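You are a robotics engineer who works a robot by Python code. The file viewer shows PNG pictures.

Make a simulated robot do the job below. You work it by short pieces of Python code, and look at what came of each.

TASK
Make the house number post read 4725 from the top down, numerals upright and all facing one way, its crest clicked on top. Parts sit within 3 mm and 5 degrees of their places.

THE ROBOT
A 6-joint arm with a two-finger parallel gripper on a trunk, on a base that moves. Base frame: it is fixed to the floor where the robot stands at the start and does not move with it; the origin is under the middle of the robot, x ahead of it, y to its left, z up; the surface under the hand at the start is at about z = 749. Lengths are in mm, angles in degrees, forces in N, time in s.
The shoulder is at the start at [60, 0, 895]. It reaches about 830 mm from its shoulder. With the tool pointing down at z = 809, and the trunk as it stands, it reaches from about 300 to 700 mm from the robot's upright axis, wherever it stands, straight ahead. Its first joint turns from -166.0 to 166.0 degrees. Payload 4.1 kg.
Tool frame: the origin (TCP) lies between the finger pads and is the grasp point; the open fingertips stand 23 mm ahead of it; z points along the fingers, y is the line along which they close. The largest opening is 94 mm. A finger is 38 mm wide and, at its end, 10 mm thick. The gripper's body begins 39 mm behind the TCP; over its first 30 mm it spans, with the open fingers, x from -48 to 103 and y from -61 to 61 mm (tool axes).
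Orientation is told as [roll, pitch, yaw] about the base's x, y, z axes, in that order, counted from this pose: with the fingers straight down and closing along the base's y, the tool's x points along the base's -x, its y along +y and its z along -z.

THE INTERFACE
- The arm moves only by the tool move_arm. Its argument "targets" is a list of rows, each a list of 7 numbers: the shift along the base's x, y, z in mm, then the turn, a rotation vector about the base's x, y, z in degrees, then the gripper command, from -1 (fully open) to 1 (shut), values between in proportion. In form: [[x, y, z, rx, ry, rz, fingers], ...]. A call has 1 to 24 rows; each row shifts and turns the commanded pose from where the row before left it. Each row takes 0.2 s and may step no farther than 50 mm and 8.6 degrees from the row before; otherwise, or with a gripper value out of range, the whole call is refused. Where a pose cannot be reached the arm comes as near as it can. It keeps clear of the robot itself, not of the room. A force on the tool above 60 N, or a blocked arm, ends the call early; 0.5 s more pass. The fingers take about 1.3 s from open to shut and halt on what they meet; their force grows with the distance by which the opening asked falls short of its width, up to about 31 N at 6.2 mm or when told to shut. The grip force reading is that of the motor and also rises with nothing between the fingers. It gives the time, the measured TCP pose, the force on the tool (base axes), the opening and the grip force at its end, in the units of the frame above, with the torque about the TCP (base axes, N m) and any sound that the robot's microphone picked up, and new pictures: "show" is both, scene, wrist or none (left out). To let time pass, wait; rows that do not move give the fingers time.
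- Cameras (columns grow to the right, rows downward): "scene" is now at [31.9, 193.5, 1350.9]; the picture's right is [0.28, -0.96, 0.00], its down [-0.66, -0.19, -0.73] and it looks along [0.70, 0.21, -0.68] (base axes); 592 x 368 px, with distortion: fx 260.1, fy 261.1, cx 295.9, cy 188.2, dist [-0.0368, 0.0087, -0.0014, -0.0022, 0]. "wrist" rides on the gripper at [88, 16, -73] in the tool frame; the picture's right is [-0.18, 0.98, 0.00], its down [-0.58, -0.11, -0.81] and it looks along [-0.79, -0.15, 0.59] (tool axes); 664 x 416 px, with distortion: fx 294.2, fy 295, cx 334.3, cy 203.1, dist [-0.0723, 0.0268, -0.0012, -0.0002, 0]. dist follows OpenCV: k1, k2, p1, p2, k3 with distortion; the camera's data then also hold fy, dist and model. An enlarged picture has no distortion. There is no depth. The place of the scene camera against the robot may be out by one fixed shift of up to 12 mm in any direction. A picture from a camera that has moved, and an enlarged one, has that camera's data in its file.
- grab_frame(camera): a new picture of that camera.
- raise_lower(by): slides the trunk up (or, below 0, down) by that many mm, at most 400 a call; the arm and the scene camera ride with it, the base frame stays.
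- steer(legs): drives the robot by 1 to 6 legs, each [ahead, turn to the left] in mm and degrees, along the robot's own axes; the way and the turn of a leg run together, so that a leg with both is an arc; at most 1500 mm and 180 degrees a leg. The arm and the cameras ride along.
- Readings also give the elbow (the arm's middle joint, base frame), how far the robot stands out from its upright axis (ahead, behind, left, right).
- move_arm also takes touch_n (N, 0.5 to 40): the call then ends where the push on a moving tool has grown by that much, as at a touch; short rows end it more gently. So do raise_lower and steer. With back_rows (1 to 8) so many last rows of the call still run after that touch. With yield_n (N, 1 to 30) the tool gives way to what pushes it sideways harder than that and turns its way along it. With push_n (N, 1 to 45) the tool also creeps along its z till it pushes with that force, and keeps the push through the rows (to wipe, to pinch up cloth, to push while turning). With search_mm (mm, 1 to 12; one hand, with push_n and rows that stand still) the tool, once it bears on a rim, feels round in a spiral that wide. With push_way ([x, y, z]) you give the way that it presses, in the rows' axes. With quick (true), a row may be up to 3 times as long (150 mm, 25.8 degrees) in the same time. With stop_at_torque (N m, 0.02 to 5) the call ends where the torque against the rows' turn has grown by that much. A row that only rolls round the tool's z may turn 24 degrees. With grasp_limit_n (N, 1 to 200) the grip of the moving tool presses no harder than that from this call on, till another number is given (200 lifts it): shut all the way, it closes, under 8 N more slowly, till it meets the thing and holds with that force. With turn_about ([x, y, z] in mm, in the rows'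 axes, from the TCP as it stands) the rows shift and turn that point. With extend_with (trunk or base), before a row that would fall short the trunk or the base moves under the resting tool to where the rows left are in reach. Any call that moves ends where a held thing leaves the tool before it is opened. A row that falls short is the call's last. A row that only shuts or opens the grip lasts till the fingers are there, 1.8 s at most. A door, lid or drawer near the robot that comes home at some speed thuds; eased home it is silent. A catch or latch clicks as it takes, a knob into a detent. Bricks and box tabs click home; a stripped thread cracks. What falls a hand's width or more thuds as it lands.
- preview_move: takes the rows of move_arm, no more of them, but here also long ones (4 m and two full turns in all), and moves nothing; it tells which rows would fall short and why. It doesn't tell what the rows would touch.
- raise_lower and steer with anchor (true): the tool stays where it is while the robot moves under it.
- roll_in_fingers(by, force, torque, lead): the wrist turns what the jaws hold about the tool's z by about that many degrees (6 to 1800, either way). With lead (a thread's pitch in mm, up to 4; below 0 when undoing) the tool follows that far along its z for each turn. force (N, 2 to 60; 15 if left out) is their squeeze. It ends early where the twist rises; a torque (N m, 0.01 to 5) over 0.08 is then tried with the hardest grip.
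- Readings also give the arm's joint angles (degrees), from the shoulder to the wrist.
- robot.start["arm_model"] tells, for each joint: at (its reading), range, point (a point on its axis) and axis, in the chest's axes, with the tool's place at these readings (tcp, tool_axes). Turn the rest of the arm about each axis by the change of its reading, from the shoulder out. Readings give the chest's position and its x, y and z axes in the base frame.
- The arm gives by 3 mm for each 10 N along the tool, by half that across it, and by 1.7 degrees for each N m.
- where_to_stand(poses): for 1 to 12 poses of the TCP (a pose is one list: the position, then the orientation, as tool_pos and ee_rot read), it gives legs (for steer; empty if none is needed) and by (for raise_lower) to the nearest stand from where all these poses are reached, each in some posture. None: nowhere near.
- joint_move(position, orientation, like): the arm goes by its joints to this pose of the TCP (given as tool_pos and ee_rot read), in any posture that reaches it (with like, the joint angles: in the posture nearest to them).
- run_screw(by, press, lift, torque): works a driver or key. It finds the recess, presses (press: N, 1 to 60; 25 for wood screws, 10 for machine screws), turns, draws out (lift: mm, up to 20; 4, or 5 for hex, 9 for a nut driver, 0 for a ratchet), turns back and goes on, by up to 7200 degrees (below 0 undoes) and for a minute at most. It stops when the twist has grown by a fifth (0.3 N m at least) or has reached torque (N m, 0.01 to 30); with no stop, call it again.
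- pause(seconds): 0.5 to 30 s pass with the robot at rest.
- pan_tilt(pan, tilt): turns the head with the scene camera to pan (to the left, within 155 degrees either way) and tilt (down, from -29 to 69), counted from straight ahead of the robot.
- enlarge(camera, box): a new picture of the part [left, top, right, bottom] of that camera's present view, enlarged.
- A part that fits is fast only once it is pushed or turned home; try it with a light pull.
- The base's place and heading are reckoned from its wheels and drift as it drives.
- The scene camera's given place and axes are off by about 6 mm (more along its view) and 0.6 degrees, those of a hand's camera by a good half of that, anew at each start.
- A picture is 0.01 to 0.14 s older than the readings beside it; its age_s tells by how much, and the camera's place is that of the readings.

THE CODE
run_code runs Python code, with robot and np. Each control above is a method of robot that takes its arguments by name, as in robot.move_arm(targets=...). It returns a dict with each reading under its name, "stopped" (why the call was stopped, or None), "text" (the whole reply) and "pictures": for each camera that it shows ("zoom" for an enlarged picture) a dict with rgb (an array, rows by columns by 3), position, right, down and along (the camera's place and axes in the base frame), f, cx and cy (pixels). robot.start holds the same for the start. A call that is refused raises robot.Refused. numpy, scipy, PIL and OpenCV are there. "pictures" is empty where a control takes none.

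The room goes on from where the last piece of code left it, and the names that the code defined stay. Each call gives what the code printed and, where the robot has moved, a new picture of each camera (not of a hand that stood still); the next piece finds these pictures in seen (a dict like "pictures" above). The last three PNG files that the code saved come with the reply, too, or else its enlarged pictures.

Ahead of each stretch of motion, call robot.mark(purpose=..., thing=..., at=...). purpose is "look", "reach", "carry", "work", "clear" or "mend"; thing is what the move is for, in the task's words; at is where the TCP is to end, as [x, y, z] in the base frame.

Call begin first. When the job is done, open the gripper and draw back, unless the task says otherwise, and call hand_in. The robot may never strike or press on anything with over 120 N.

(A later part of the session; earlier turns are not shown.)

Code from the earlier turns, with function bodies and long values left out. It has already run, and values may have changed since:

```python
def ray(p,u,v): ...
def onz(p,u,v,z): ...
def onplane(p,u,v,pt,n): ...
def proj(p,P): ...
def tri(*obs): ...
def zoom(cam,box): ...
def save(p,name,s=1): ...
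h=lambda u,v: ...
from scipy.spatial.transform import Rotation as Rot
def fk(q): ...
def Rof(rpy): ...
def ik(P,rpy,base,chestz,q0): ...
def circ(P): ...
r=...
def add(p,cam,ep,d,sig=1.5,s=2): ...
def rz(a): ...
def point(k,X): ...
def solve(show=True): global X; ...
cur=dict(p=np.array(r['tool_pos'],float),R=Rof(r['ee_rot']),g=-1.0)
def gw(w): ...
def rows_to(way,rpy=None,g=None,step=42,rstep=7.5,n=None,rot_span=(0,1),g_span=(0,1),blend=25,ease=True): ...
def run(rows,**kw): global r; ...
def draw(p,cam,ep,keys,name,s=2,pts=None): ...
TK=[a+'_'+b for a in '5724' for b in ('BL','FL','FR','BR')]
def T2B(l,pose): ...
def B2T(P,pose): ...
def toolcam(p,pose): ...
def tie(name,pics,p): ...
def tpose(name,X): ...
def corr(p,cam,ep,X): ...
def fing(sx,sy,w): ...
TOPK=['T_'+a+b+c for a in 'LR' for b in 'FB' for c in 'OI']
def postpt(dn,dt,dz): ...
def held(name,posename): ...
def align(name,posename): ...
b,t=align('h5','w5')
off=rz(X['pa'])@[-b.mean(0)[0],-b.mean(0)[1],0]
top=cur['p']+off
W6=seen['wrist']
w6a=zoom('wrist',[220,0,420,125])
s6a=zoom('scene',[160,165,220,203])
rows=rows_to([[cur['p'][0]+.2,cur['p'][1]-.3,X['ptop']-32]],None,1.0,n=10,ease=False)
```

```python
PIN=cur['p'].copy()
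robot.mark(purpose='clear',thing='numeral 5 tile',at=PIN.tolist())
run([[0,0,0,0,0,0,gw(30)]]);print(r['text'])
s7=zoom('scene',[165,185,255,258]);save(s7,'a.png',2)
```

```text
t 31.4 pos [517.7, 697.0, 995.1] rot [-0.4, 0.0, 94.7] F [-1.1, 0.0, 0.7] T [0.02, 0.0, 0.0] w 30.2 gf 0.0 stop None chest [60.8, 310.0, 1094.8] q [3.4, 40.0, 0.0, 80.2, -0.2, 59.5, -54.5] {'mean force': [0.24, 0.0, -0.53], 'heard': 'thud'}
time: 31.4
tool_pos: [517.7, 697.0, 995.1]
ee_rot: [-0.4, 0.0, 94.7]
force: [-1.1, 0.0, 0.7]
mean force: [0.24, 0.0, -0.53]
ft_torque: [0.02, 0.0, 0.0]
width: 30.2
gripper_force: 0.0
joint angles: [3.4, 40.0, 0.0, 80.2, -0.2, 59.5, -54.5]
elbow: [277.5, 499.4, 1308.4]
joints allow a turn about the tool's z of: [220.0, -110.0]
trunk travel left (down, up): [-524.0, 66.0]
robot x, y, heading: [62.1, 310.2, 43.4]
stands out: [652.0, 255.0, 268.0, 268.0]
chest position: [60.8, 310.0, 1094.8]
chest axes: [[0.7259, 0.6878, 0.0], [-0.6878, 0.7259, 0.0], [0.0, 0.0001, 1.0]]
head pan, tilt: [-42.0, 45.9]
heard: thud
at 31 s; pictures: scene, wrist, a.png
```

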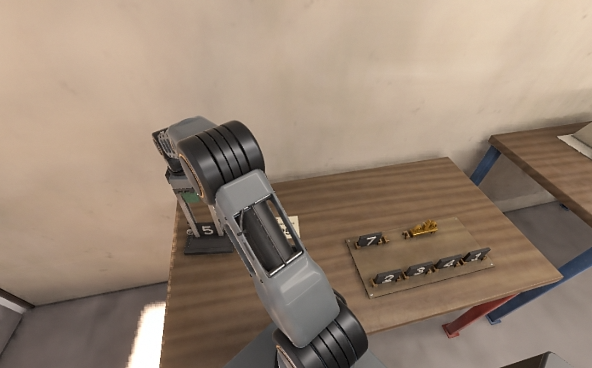

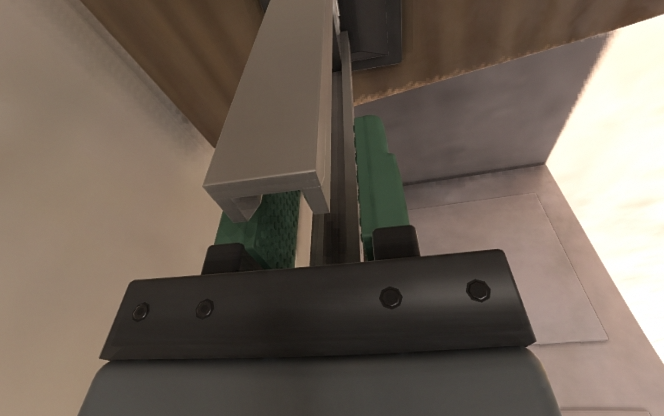

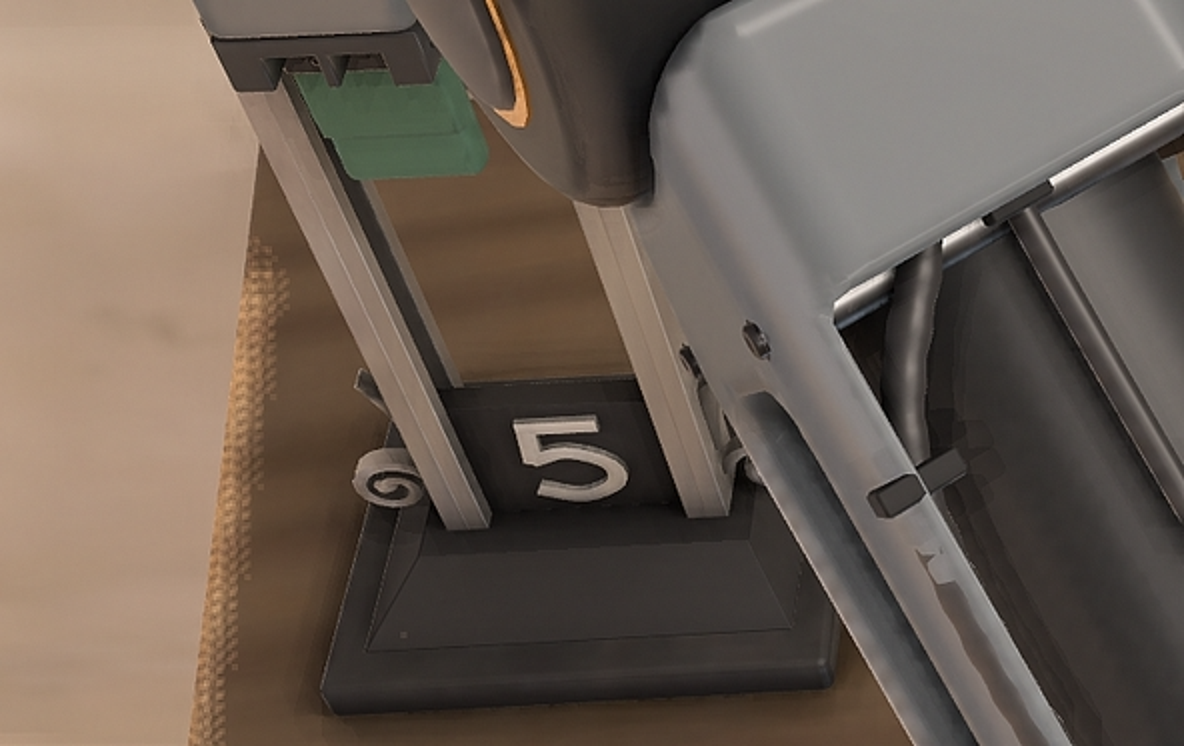

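```python
s7c=zoom('scene',[398,212,446,242]);s7d=zoom('scene',[425,248,475,280])
solve(False)
def tilept(k,dn=0,dt=0,dz=0): return np.array([X[k+'x'],X[k+'y'],X['ttop']])+rz(X[k+'a'])@[dn,dt,dz]
def fetch_rows(k,g,yaw,w=30):
    p=cur['p']
    keep=dict(cur)
    rows=rows_to([[p[0],p[1],X['ptop']+85],g+[15,70,120],g+[0,0,55]],[0,0,yaw],gw(w),step=46,blend=[45,50],rot_span=(.2,.9))
    # keep the end flowing into the last straight descent
    cur['p']=g+[0,0,55];cur.update(keep)
    rows+=[[0,0,dz,0,0,0,gw(w)] for dz in (-18,-16,-13,-8)]
    return rows
g2=tilept('2',-.8)
rows=fetch_rows('2',g2,90+X['2a'])
Q=cur['p']+np.cumsum(np.array(rows)[:,:3],0);print(len(rows));print(Q.round(0).tolist())
print(robot.preview_move(targets=rows[:24])['text'])
draw(s7d,'s',1,TK,'a.png');save(s7c,'b.png',2)
```

```text
23
[[518.0, 697.0, 1011.0], [518.0, 697.0, 1043.0], [517.0, 694.0, 1087.0], [507.0, 657.0, 1098.0], [496.0, 616.0, 1084.0], [485.0, 576.0, 1070.0], [474.0, 535.0, 1056.0], [463.0, 494.0, 1042.0], [452.0, 453.0, 1028.0], [441.0, 412.0, 1014.0], [430.0, 371.0, 999.0], [420.0, 330.0, 985.0], [409.0, 290.0, 971.0], [398.0, 249.0, 957.0], [387.0, 208.0, 943.0], [377.0, 169.0, 923.0], [369.0, 134.0, 897.0], [364.0, 111.0, 875.0], [361.0, 100.0, 865.0], [361.0, 100.0, 847.0], [361.0, 100.0, 831.0], [361.0, 100.0, 818.0], [361.0, 100.0, 810.0]]
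every row is in reach
4_BL 354 255; 4_FL 395 315; 4_FR 887 201; 4_BR 843 143;
at 31 s; pictures: scene, wrist, a.png, b.png
```

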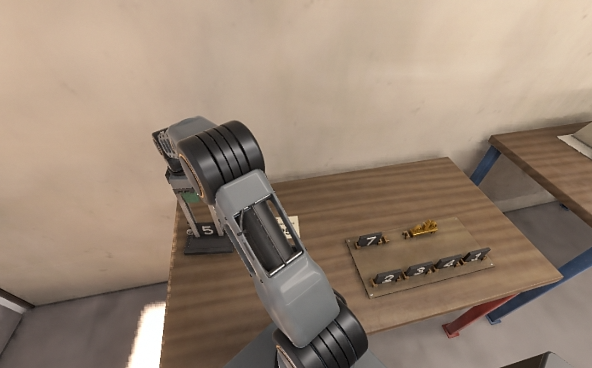

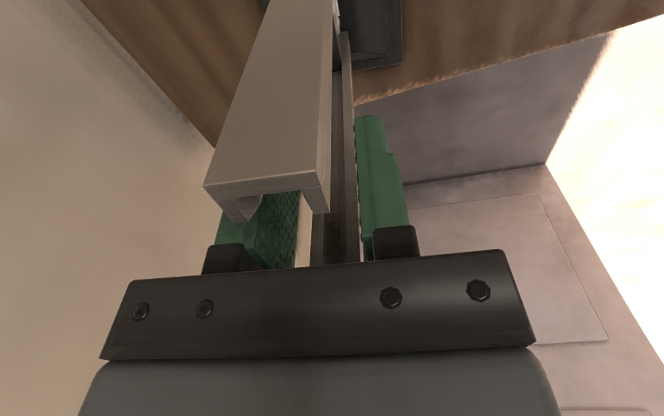

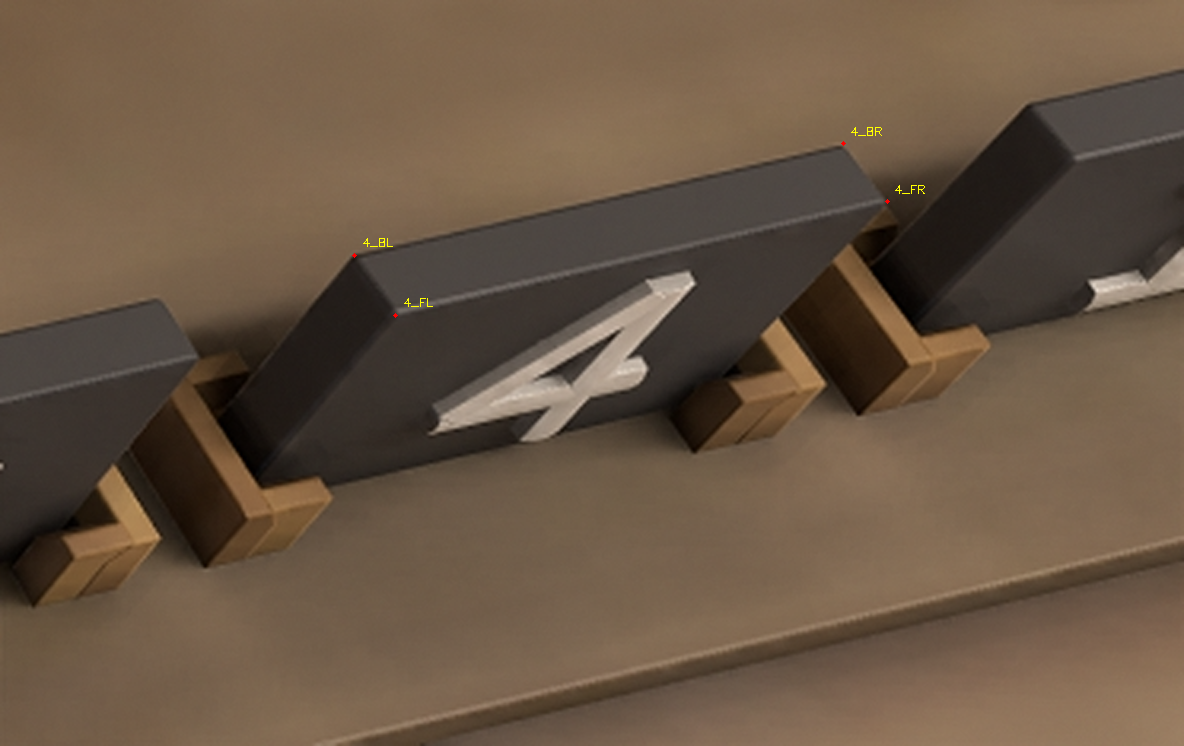

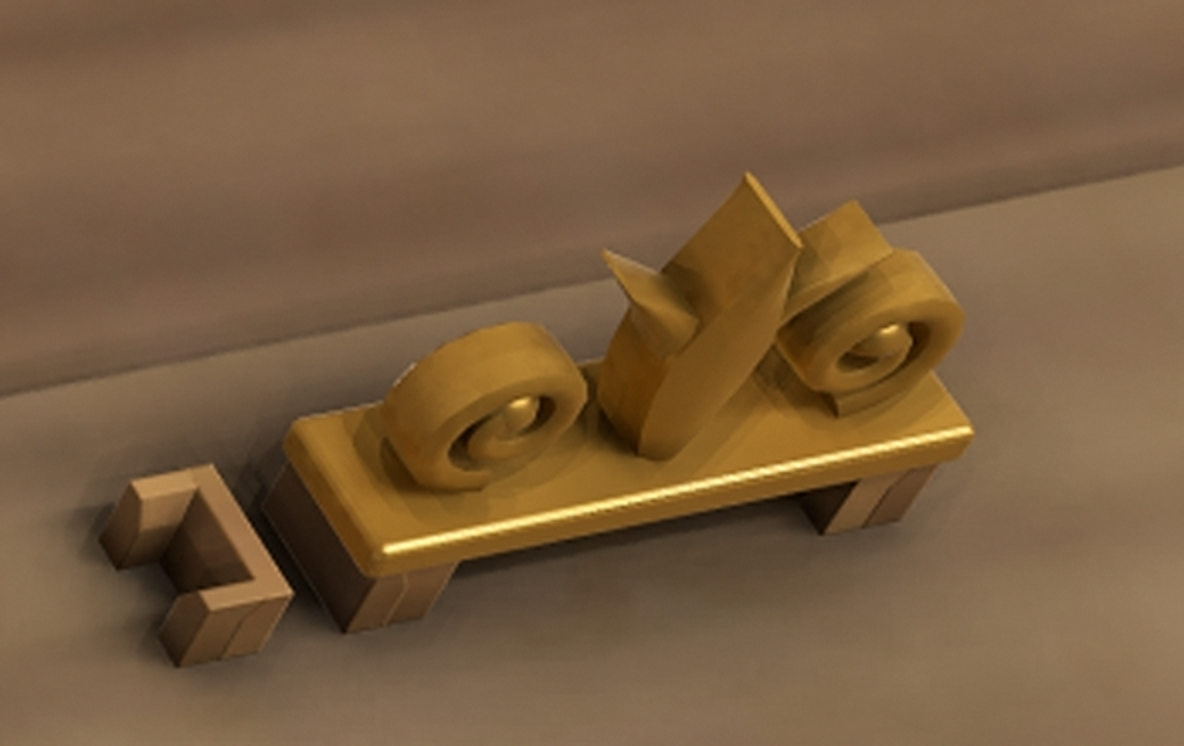

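```python
add(s7d,'s',1,{'4_BL':(354,255),'4_FL':(396,315),'4_FR':(886,201),'4_BR':(843,144)},3)
robot.mark(purpose='reach',thing='numeral 2 tile',at=g2.tolist())
run(rows)
def inhand(tag,k):
    W=robot.grab_frame(camera='wrist')['pictures']['wrist'];tie(tag,[W],cur['p'])
    z=zoom('wrist',[170,60,480,254]);draw(z,'w',tag,[k+'_'+b for b in ('BL','FL','FR','BR')],'a.png');return z
w8a=inhand('w8','2')
print(B2T(tilept('2'),(cur['p'],cur['R'])))
```

```text
t 36.5 pos [361.1, 99.6, 810.4] rot [0.0, 0.1, 103.6] F [-0.6, -0.8, -0.4] T [0.0, 0.01, 0.01] w 30.2 gf 0.0 stop None chest [60.8, 309.9, 1094.8] q [87.8, 41.8, 0.0, 123.0, 0.1, 15.1, -148.1] {}
2_BL 682 793; 2_FL 760 786; 2_FR 577 236; 2_BR 446 258; 
[-0.13 -1.24  0.79]
at 36 s; pictures: scene, wrist, a.png
```

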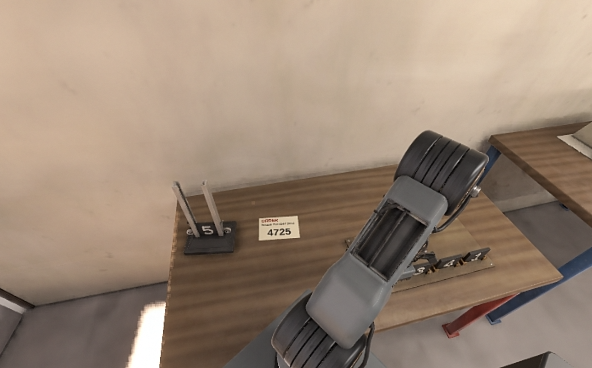

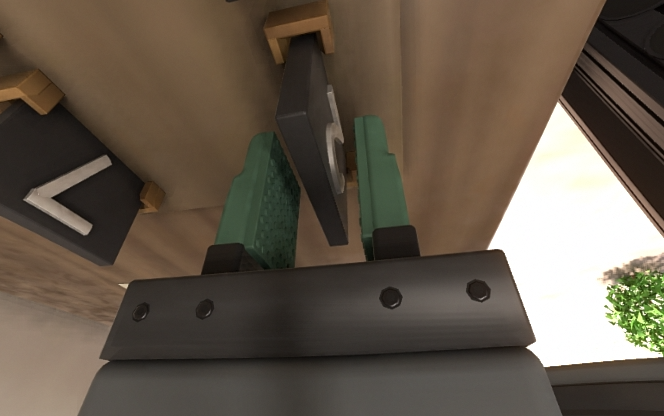

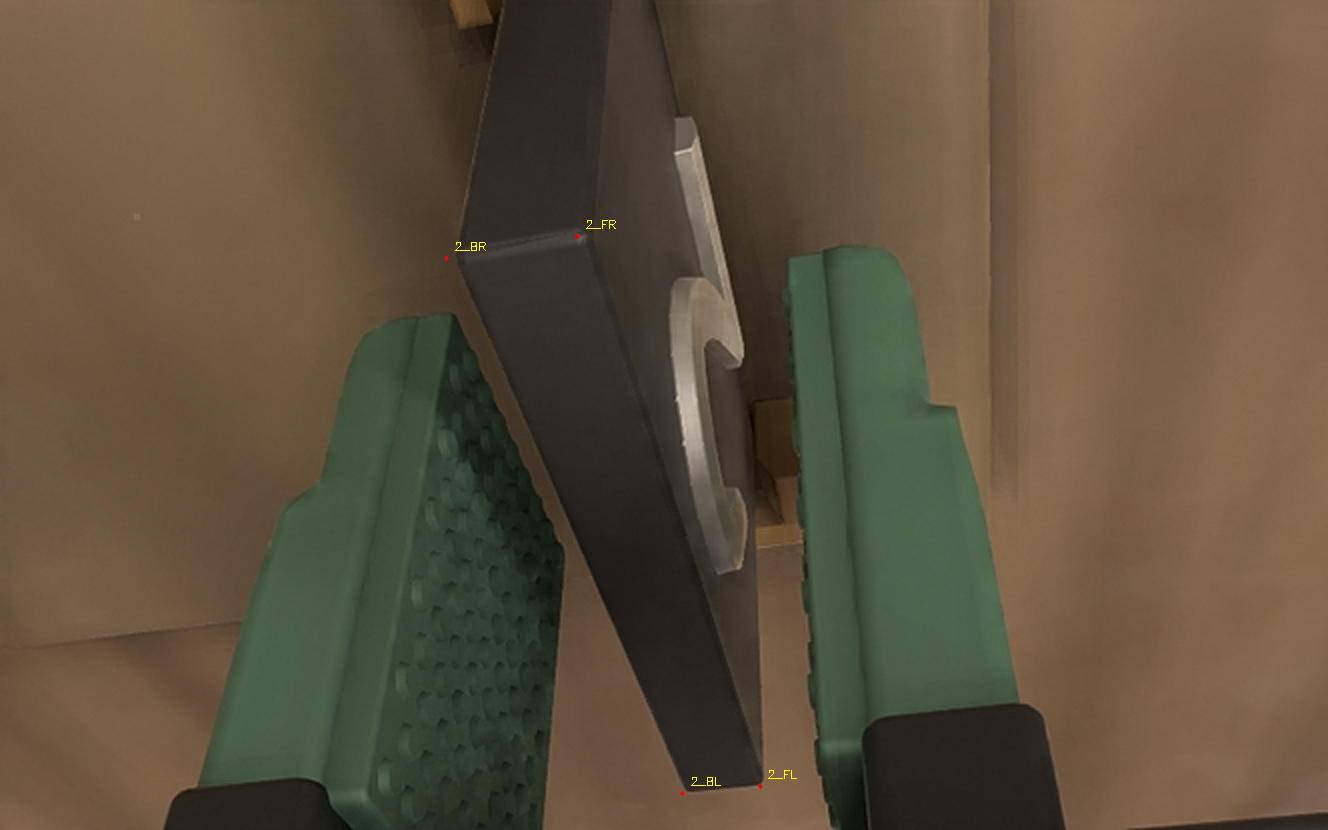

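```python
add(w8a,'w','w8',{'2_BR':(457,258),'2_FR':(588,233),'2_BL':(687,794),'2_FL':(763,786)},3)
run([[0,0,0,0,0,0,1.0]])
def carry_rows(end,yaw):
    p=cur['p'].copy();keep=dict(cur)
    rows=[[0,0,dz,0,0,0,1.0] for dz in (4.,10.,17.)]
    cur['p']=p+[0,0,31]
    rows+=rows_to([p+[0,0,135],end+rz(X['pa'])@[-15,-150,18],end],[0,0,yaw],1.0,step=48,blend=[60,80],rot_span=(.15,.9))
    cur.update(keep);return rows
if 10<r['width']<14.5:
    robot.mark(purpose='carry',thing='numeral 2 tile',at=PIN.tolist())
    rows=carry_rows(postpt(-.8,0,76),90+X['pa']);print(len(rows))
    run(rows)
def hoverpics(tag):
    W=robot.grab_frame(camera='wrist')['pictures']['wrist'];tie(tag,[W],cur['p'])
    a=zoom('wrist',[220,0,420,135]);s=zoom('scene',[160,152,220,192]);b=zoom('wrist',[230,150,400,256])
    ks=[]
    if 'h5x' in X:
        for k in ('x','y','z','rx','ry','rz'): X['h'+tag+k]=X['h5'+k]
        held('h'+tag,tag)
        ks=['h'+tag+e for e in ('bBR','bFR','tBR','tFR','tBL')]
    draw(a,'w',tag,TOPK+ks,'a.png');draw(s,'s',1,TOPK[:4]+['h'+tag+'bFL','h'+tag+'tFL'],'b.png');draw(b,'w',tag,ks,'c.png')
    return a,s,b
w9a,s9a,w9b=hoverpics('w9')
```

```text
t 37.4 pos [360.9, 99.5, 810.3] rot [0.0, 0.1, 103.6] F [-0.2, -1.1, 0.3] T [-0.01, 0.03, -0.01] w 12.1 gf 31.1 stop None chest [60.8, 309.9, 1094.8] q [87.8, 41.8, 0.0, 123.0, 0.0, 15.0, -148.0] {'mean force': [-0.08, 0.1, -0.13]}
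21
t 42.1 pos [519.3, 696.9, 1103.5] rot [0.2, -0.1, 95.0] F [0.2, 0.4, -1.6] T [-0.02, 0.0, -0.03] w 12.0 gf 31.3 stop None chest [60.8, 310.0, 1094.8] q [3.6, 34.1, 0.0, 71.0, 0.2, 75.0, -55.2] {}
T_LFI 874 812; T_RFI 760 117; T_RBI 460 180; hw9bBR 489 190; hw9bFR 623 162; hw9tBR 387 731; hw9tFR 577 699; 
T_LFO 245 649; T_LFI 339 645; T_LBO 285 539; T_LBI 377 535; hw9bFL 275 522; hw9tFL 137 223; 
hw9tBL 775 765;
at 42 s; pictures: scene, wrist, a.png, b.png, c.png
```

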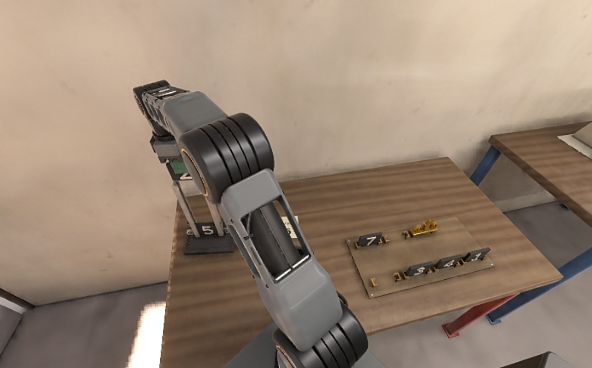

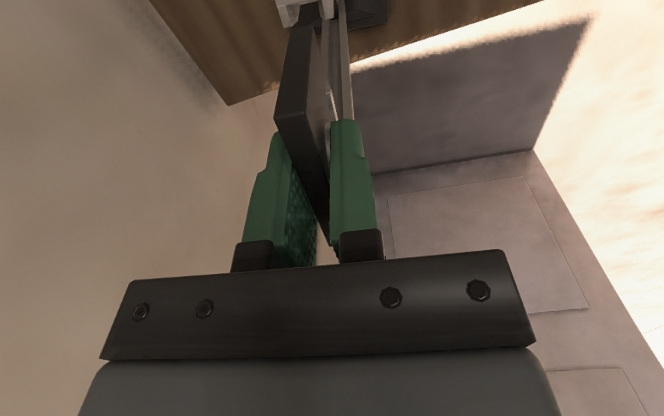

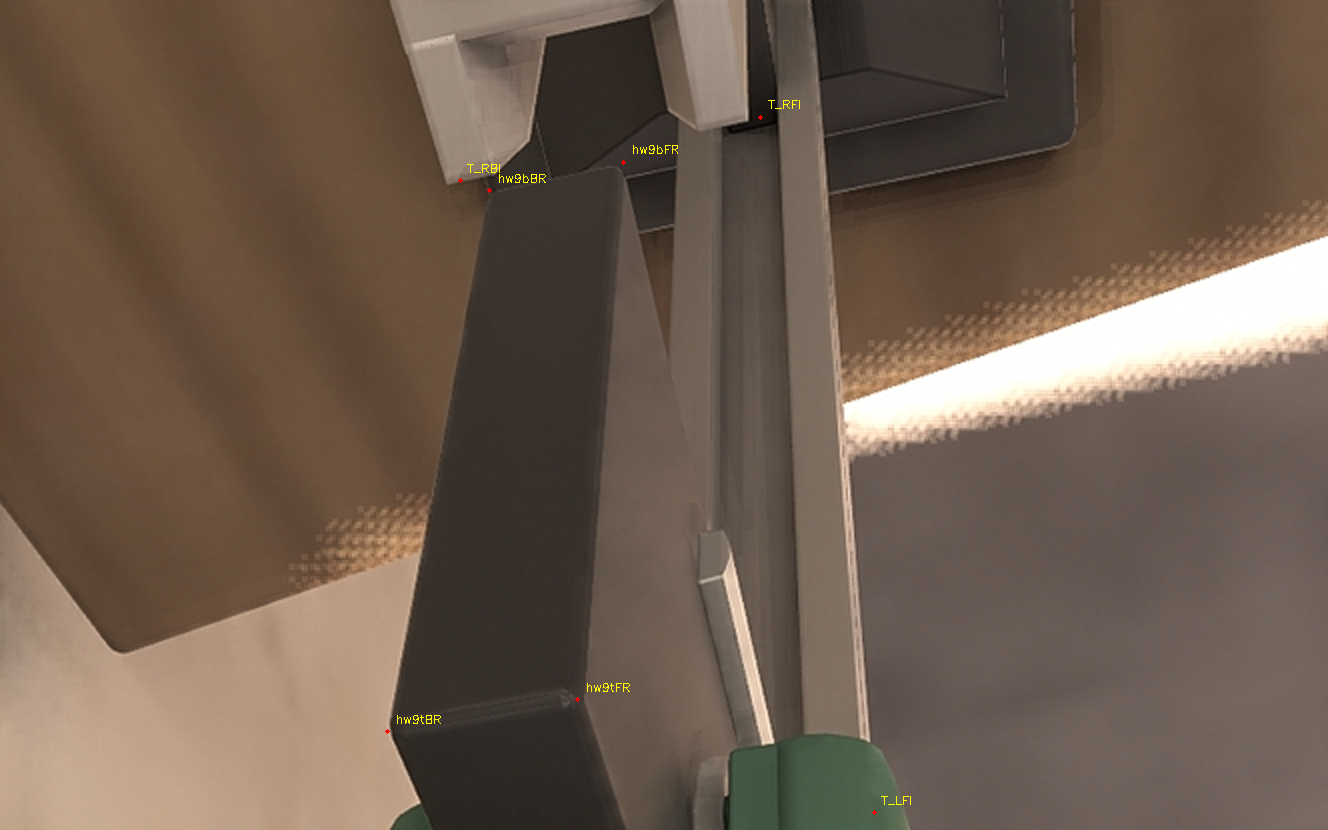

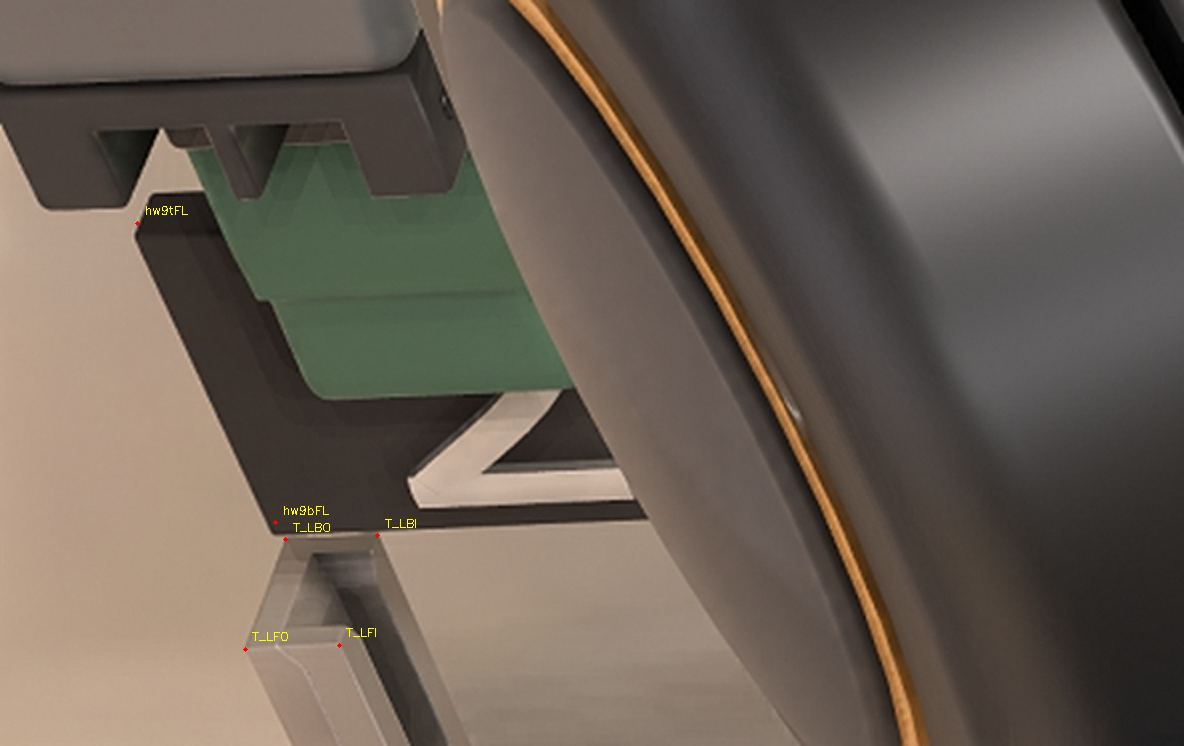

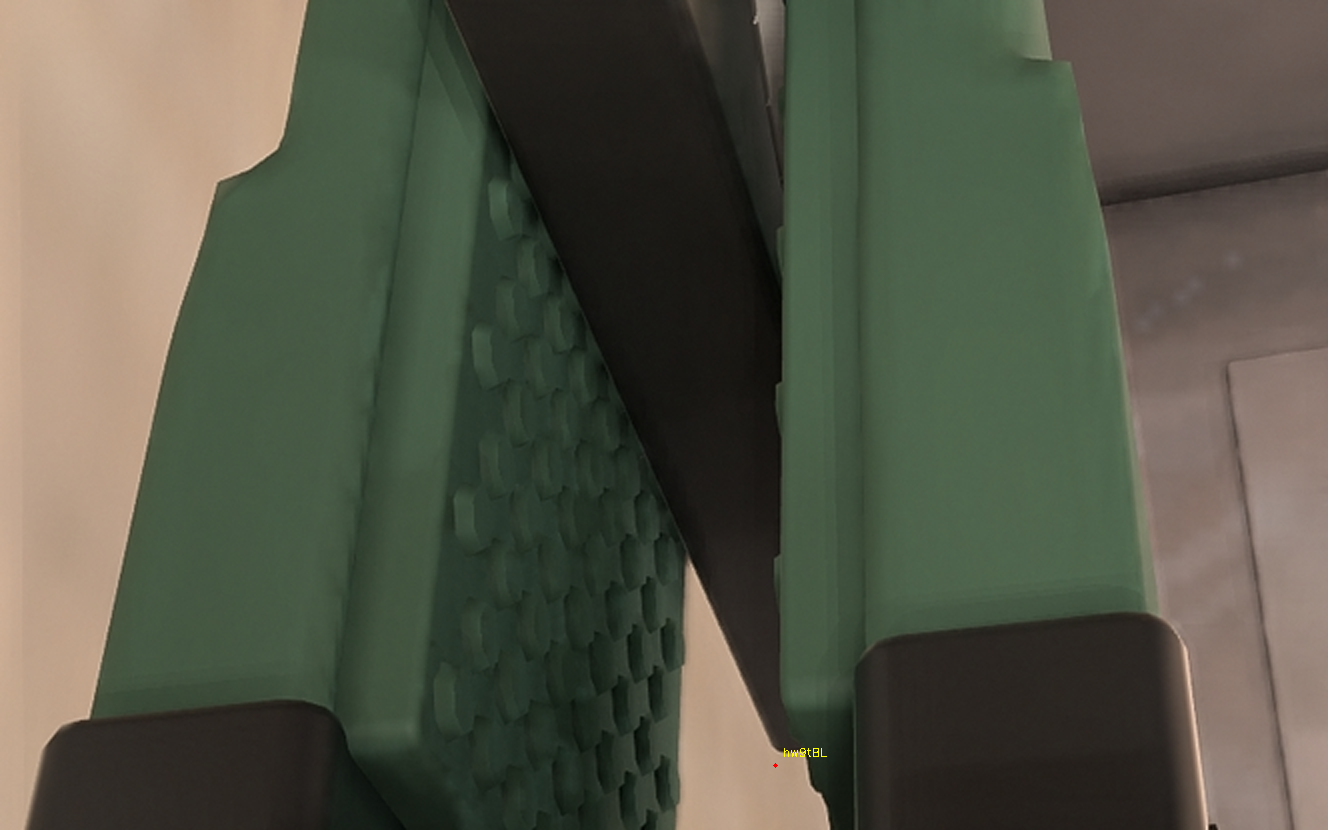

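```python
add(w9a,'w','w9',{'T_RFI':(748,121),'T_RBI':(447,185),'hw9bBR':(489,194),'hw9bFR':(624,164),'hw9tBR':(390,728),'hw9tFR':(578,695),'P_FL':(1006,97)},3)
add(w9b,'w','w9',{'hw9tBL':(776,753)},4)
add(s9a,'s',1,{'hw9tFL':(133,236),'hw9bFL':(273,535)},2)
solve(False);print({k:round(float(X[k]),2) for k in ('px','py','pa','ptop','pfoot','th')})
def insert_rows(name,zend):
    b,t=align(name,None)
    c=(b.mean(0)+t.mean(0))/2
    off=rz(X['pa'])@[-c[0],-c[1],0];print('off',off)
    top=cur['p']+off
    rv=np.degrees(Rot.from_matrix(Rof([0,0,90+X['pa']])@cur['R'].T).as_rotvec())
    rows=[[*(off/2+[0,0,-4]),*(rv/2),1.0],[*(off/2+[0,0,-5]),*(rv/2),1.0]]
    d=cur['p'][2]-9-zend;n=int(np.ceil(d/5))
    rows+=[[0,0,-d/n,0,0,0,1.0]]*n
    return [[float(v) for v in x] for x in rows]
rows=insert_rows('hw9',X['ptop']-32);print(len(rows))
run(rows,touch_n=9)
```

```text
{'px': 519.08, 'py': 696.2, 'pa': 4.57, 'ptop': 1027.27, 'pfoot': 773.84, 'th': 58.91}
bottom [[-4.55, 40.34, 16.5], [-3.99, -39.15, 16.46], [4.94, 40.41, 16.49], [5.5, -39.08, 16.45]] [ 0.48  0.63 16.47]
top [[-4.48, 40.31, 75.41], [-3.92, -39.17, 75.37], [5.01, 40.38, 75.4], [5.57, -39.11, 75.36]] [ 0.55  0.6  75.39]
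off [-0.46 -0.66  0.  ]
22
t 46.8 pos [518.3, 696.6, 993.0] rot [-0.3, -0.1, 94.5] F [0.0, -1.3, -1.3] T [-0.01, 0.03, -0.04] w 12.0 gf 30.8 stop None chest [60.9, 310.1, 1094.8] q [3.5, 40.1, 0.0, 80.3, -0.1, 59.3, -54.5] {}
at 47 s; pictures: scene, wrist
```

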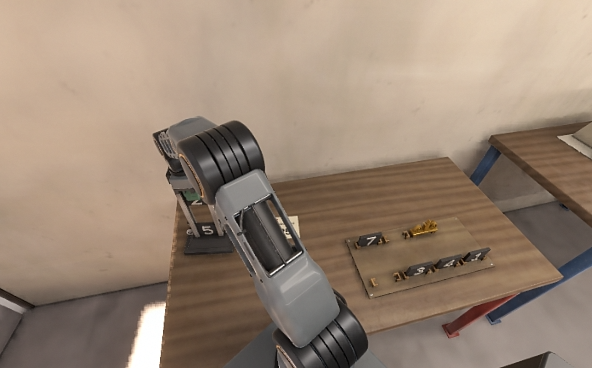

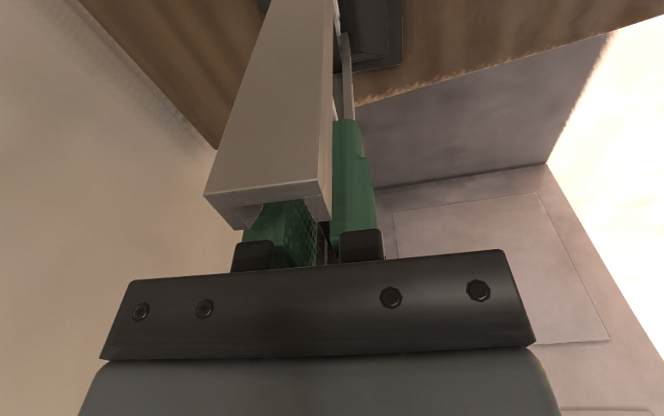

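```python
robot.mark(purpose='clear',thing='numeral 2 tile',at=cur['p'].tolist())
run([[0,0,0,0,0,0,gw(30)]])
s10=zoom('scene',[165,185,255,258]);draw(s10,'s',1,['F_LFO','F_LFI','F_RFI','P_FL'],'a.png',pts=[postpt(-4.7,0,X['pfoot']-X['ptop']+k*59.5) for k in (1,2)])
```

```text
t 47.6 pos [518.3, 696.7, 993.0] rot [-0.3, -0.1, 94.5] F [1.1, 0.7, -0.7] T [0.0, -0.04, -0.01] w 30.3 gf 0.1 stop None chest [60.8, 310.0, 1094.8] q [3.5, 40.1, 0.0, 80.3, -0.1, 59.4, -54.5] {'mean force': [0.03, -0.19, -0.63], 'heard': 'thud'}
F_LFO 448 531; F_LFI 489 529; F_RFI 688 518; P_FL 366 652;
at 48 s; pictures: scene, wrist, a.png
```

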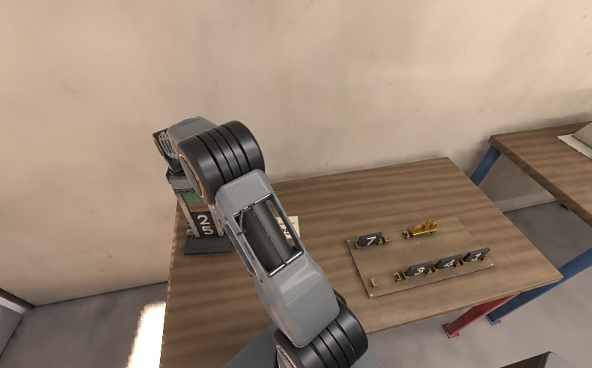

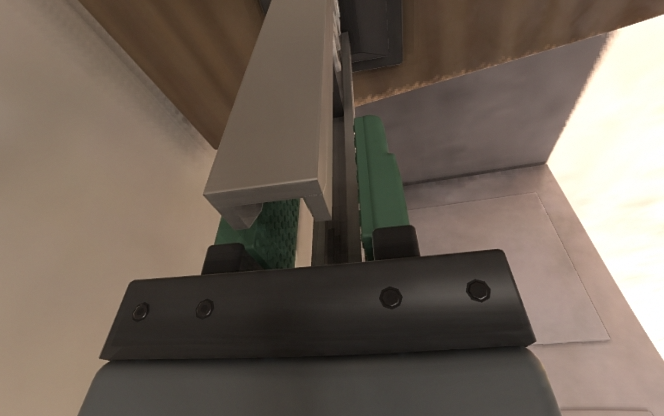

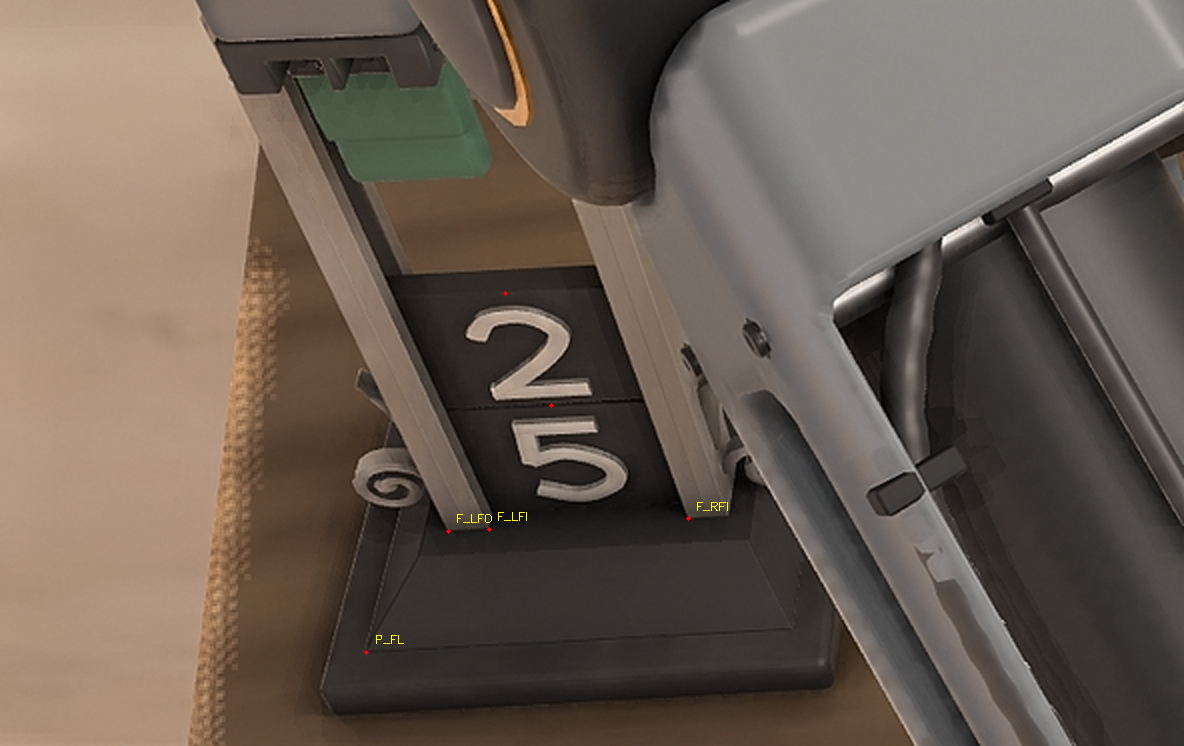

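```python
g7=tilept('7',-1.2)
rows=fetch_rows('7',g7,90+X['2a']);print(len(rows))
Q=cur['p']+np.cumsum(np.array(rows)[:,:3],0);print(Q[:6].round(0).tolist())
robot.mark(purpose='reach',thing='numeral 7 tile',at=g7.tolist())
run(rows)
w11a=inhand('w11','7')
print(B2T(tilept('7'),(cur['p'],cur['R'])))
```

```text
22
[[518.0, 697.0, 1009.0], [518.0, 697.0, 1041.0], [518.0, 694.0, 1085.0], [518.0, 658.0, 1098.0], [517.0, 616.0, 1082.0], [517.0, 574.0, 1067.0]]
t 52.5 pos [497.1, 131.6, 810.5] rot [-0.1, 0.2, 103.5] F [0.1, 0.6, 0.1] T [-0.01, -0.01, 0.02] w 30.3 gf 0.0 stop None chest [60.7, 309.9, 1094.8] q [72.6, 49.6, 0.0, 102.9, -0.3, 27.3, -132.4] {}
7_BL 680 795; 7_FL 757 788; 7_FR 579 240; 7_BR 448 262; 
[-0.71 -1.49  0.94]
at 52 s; pictures: scene, wrist, a.png
```

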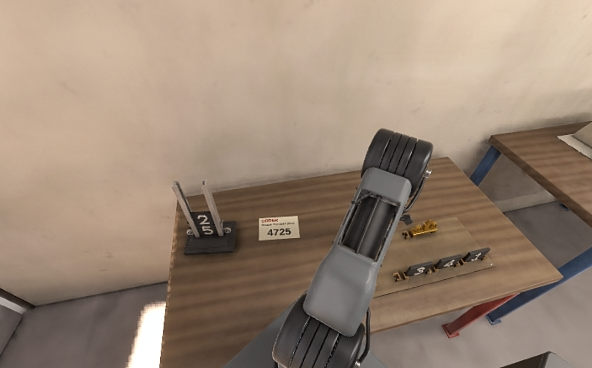

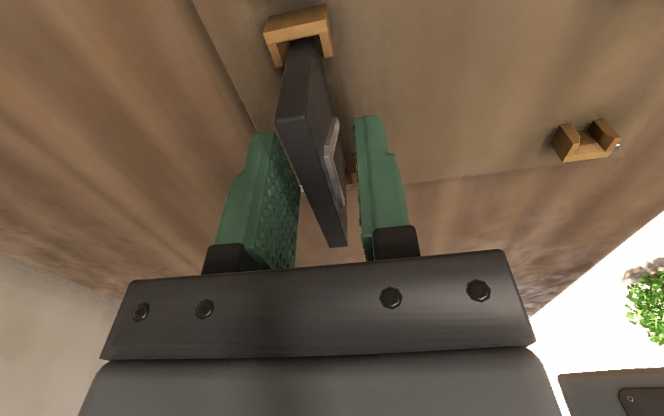

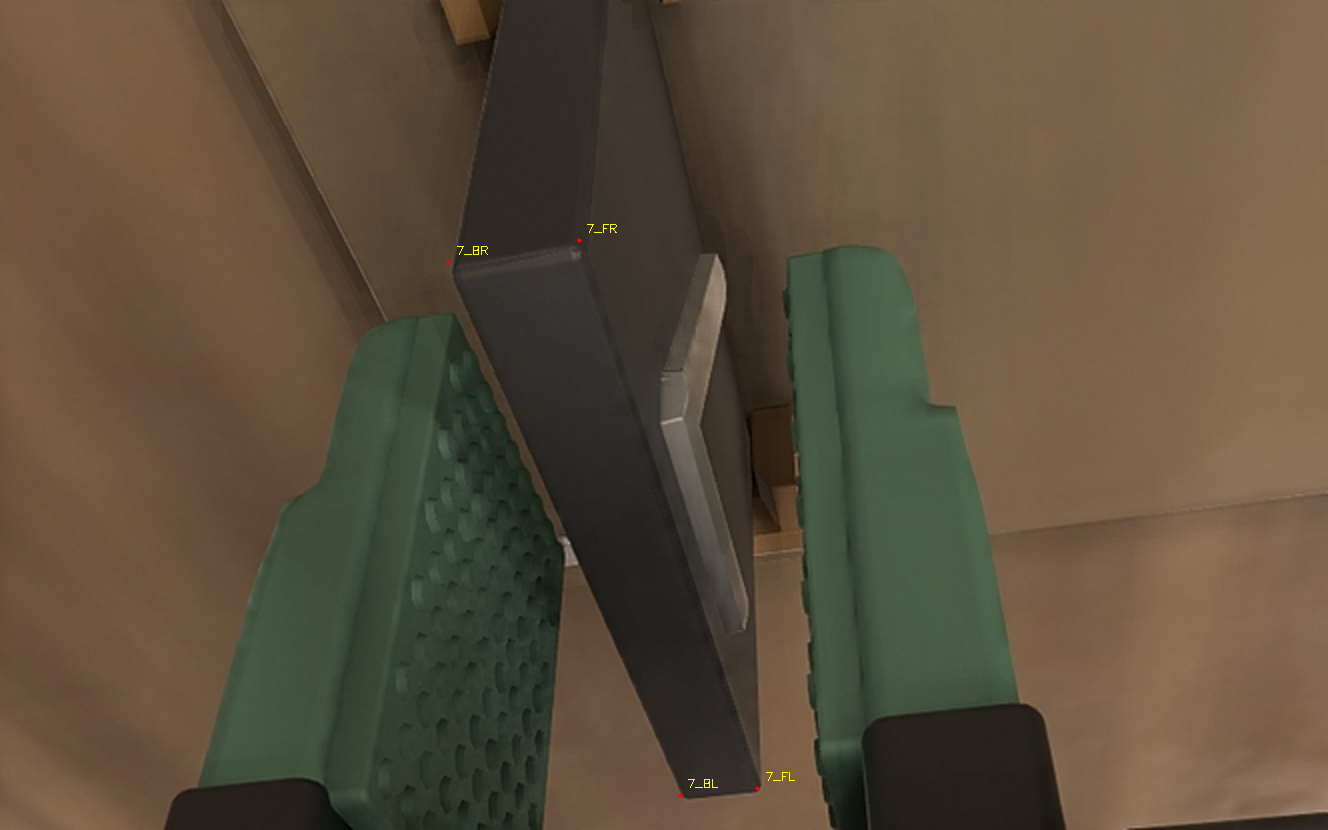

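```python
add(w11a,'w','w11',{'7_BR':(452,271),'7_FR':(583,248),'7_BL':(683,799),'7_FL':(761,792)},3)
run([[0,0,0,0,0,0,1.0]])
if 10<r['width']<14.5:
    robot.mark(purpose='carry',thing='numeral 7 tile',at=PIN.tolist())
    rows=carry_rows(postpt(-1.2,-.8,76),90+X['pa']);print(len(rows))
    run(rows)
    w12a,s12a,w12b=hoverpics('w12')
```

```text
t 53.2 pos [498.1, 131.0, 809.4] rot [-0.1, 0.2, 103.5] F [0.4, -0.4, 0.5] T [-0.04, 0.0, -0.01] w 12.3 gf 31.3 stop None chest [60.8, 309.9, 1094.8] q [72.6, 49.5, 0.0, 102.9, -0.3, 27.4, -132.4] {'mean force': [-0.38, -0.15, -0.32]}
20
t 57.7 pos [518.5, 696.9, 1102.9] rot [0.4, 0.0, 94.8] F [-0.4, -0.6, -1.5] T [0.03, -0.02, -0.04] w 12.3 gf 31.5 stop None chest [60.8, 310.1, 1094.8] q [3.6, 34.0, 0.0, 71.1, 0.2, 75.2, -55.0] {}
T_LFI 864 819; T_RFI 744 125; T_RBI 444 189; hw12bBR 489 190; hw12bFR 624 162; hw12tBR 387 731; hw12tFR 577 699; 
T_LFO 245 648; T_LFI 339 644; T_LBO 286 539; T_LBI 378 535; hw12bFL 276 531; hw12tFL 137 231; 
hw12tBL 775 765;
at 58 s; pictures: scene, wrist, a.png, b.png, c.png
```

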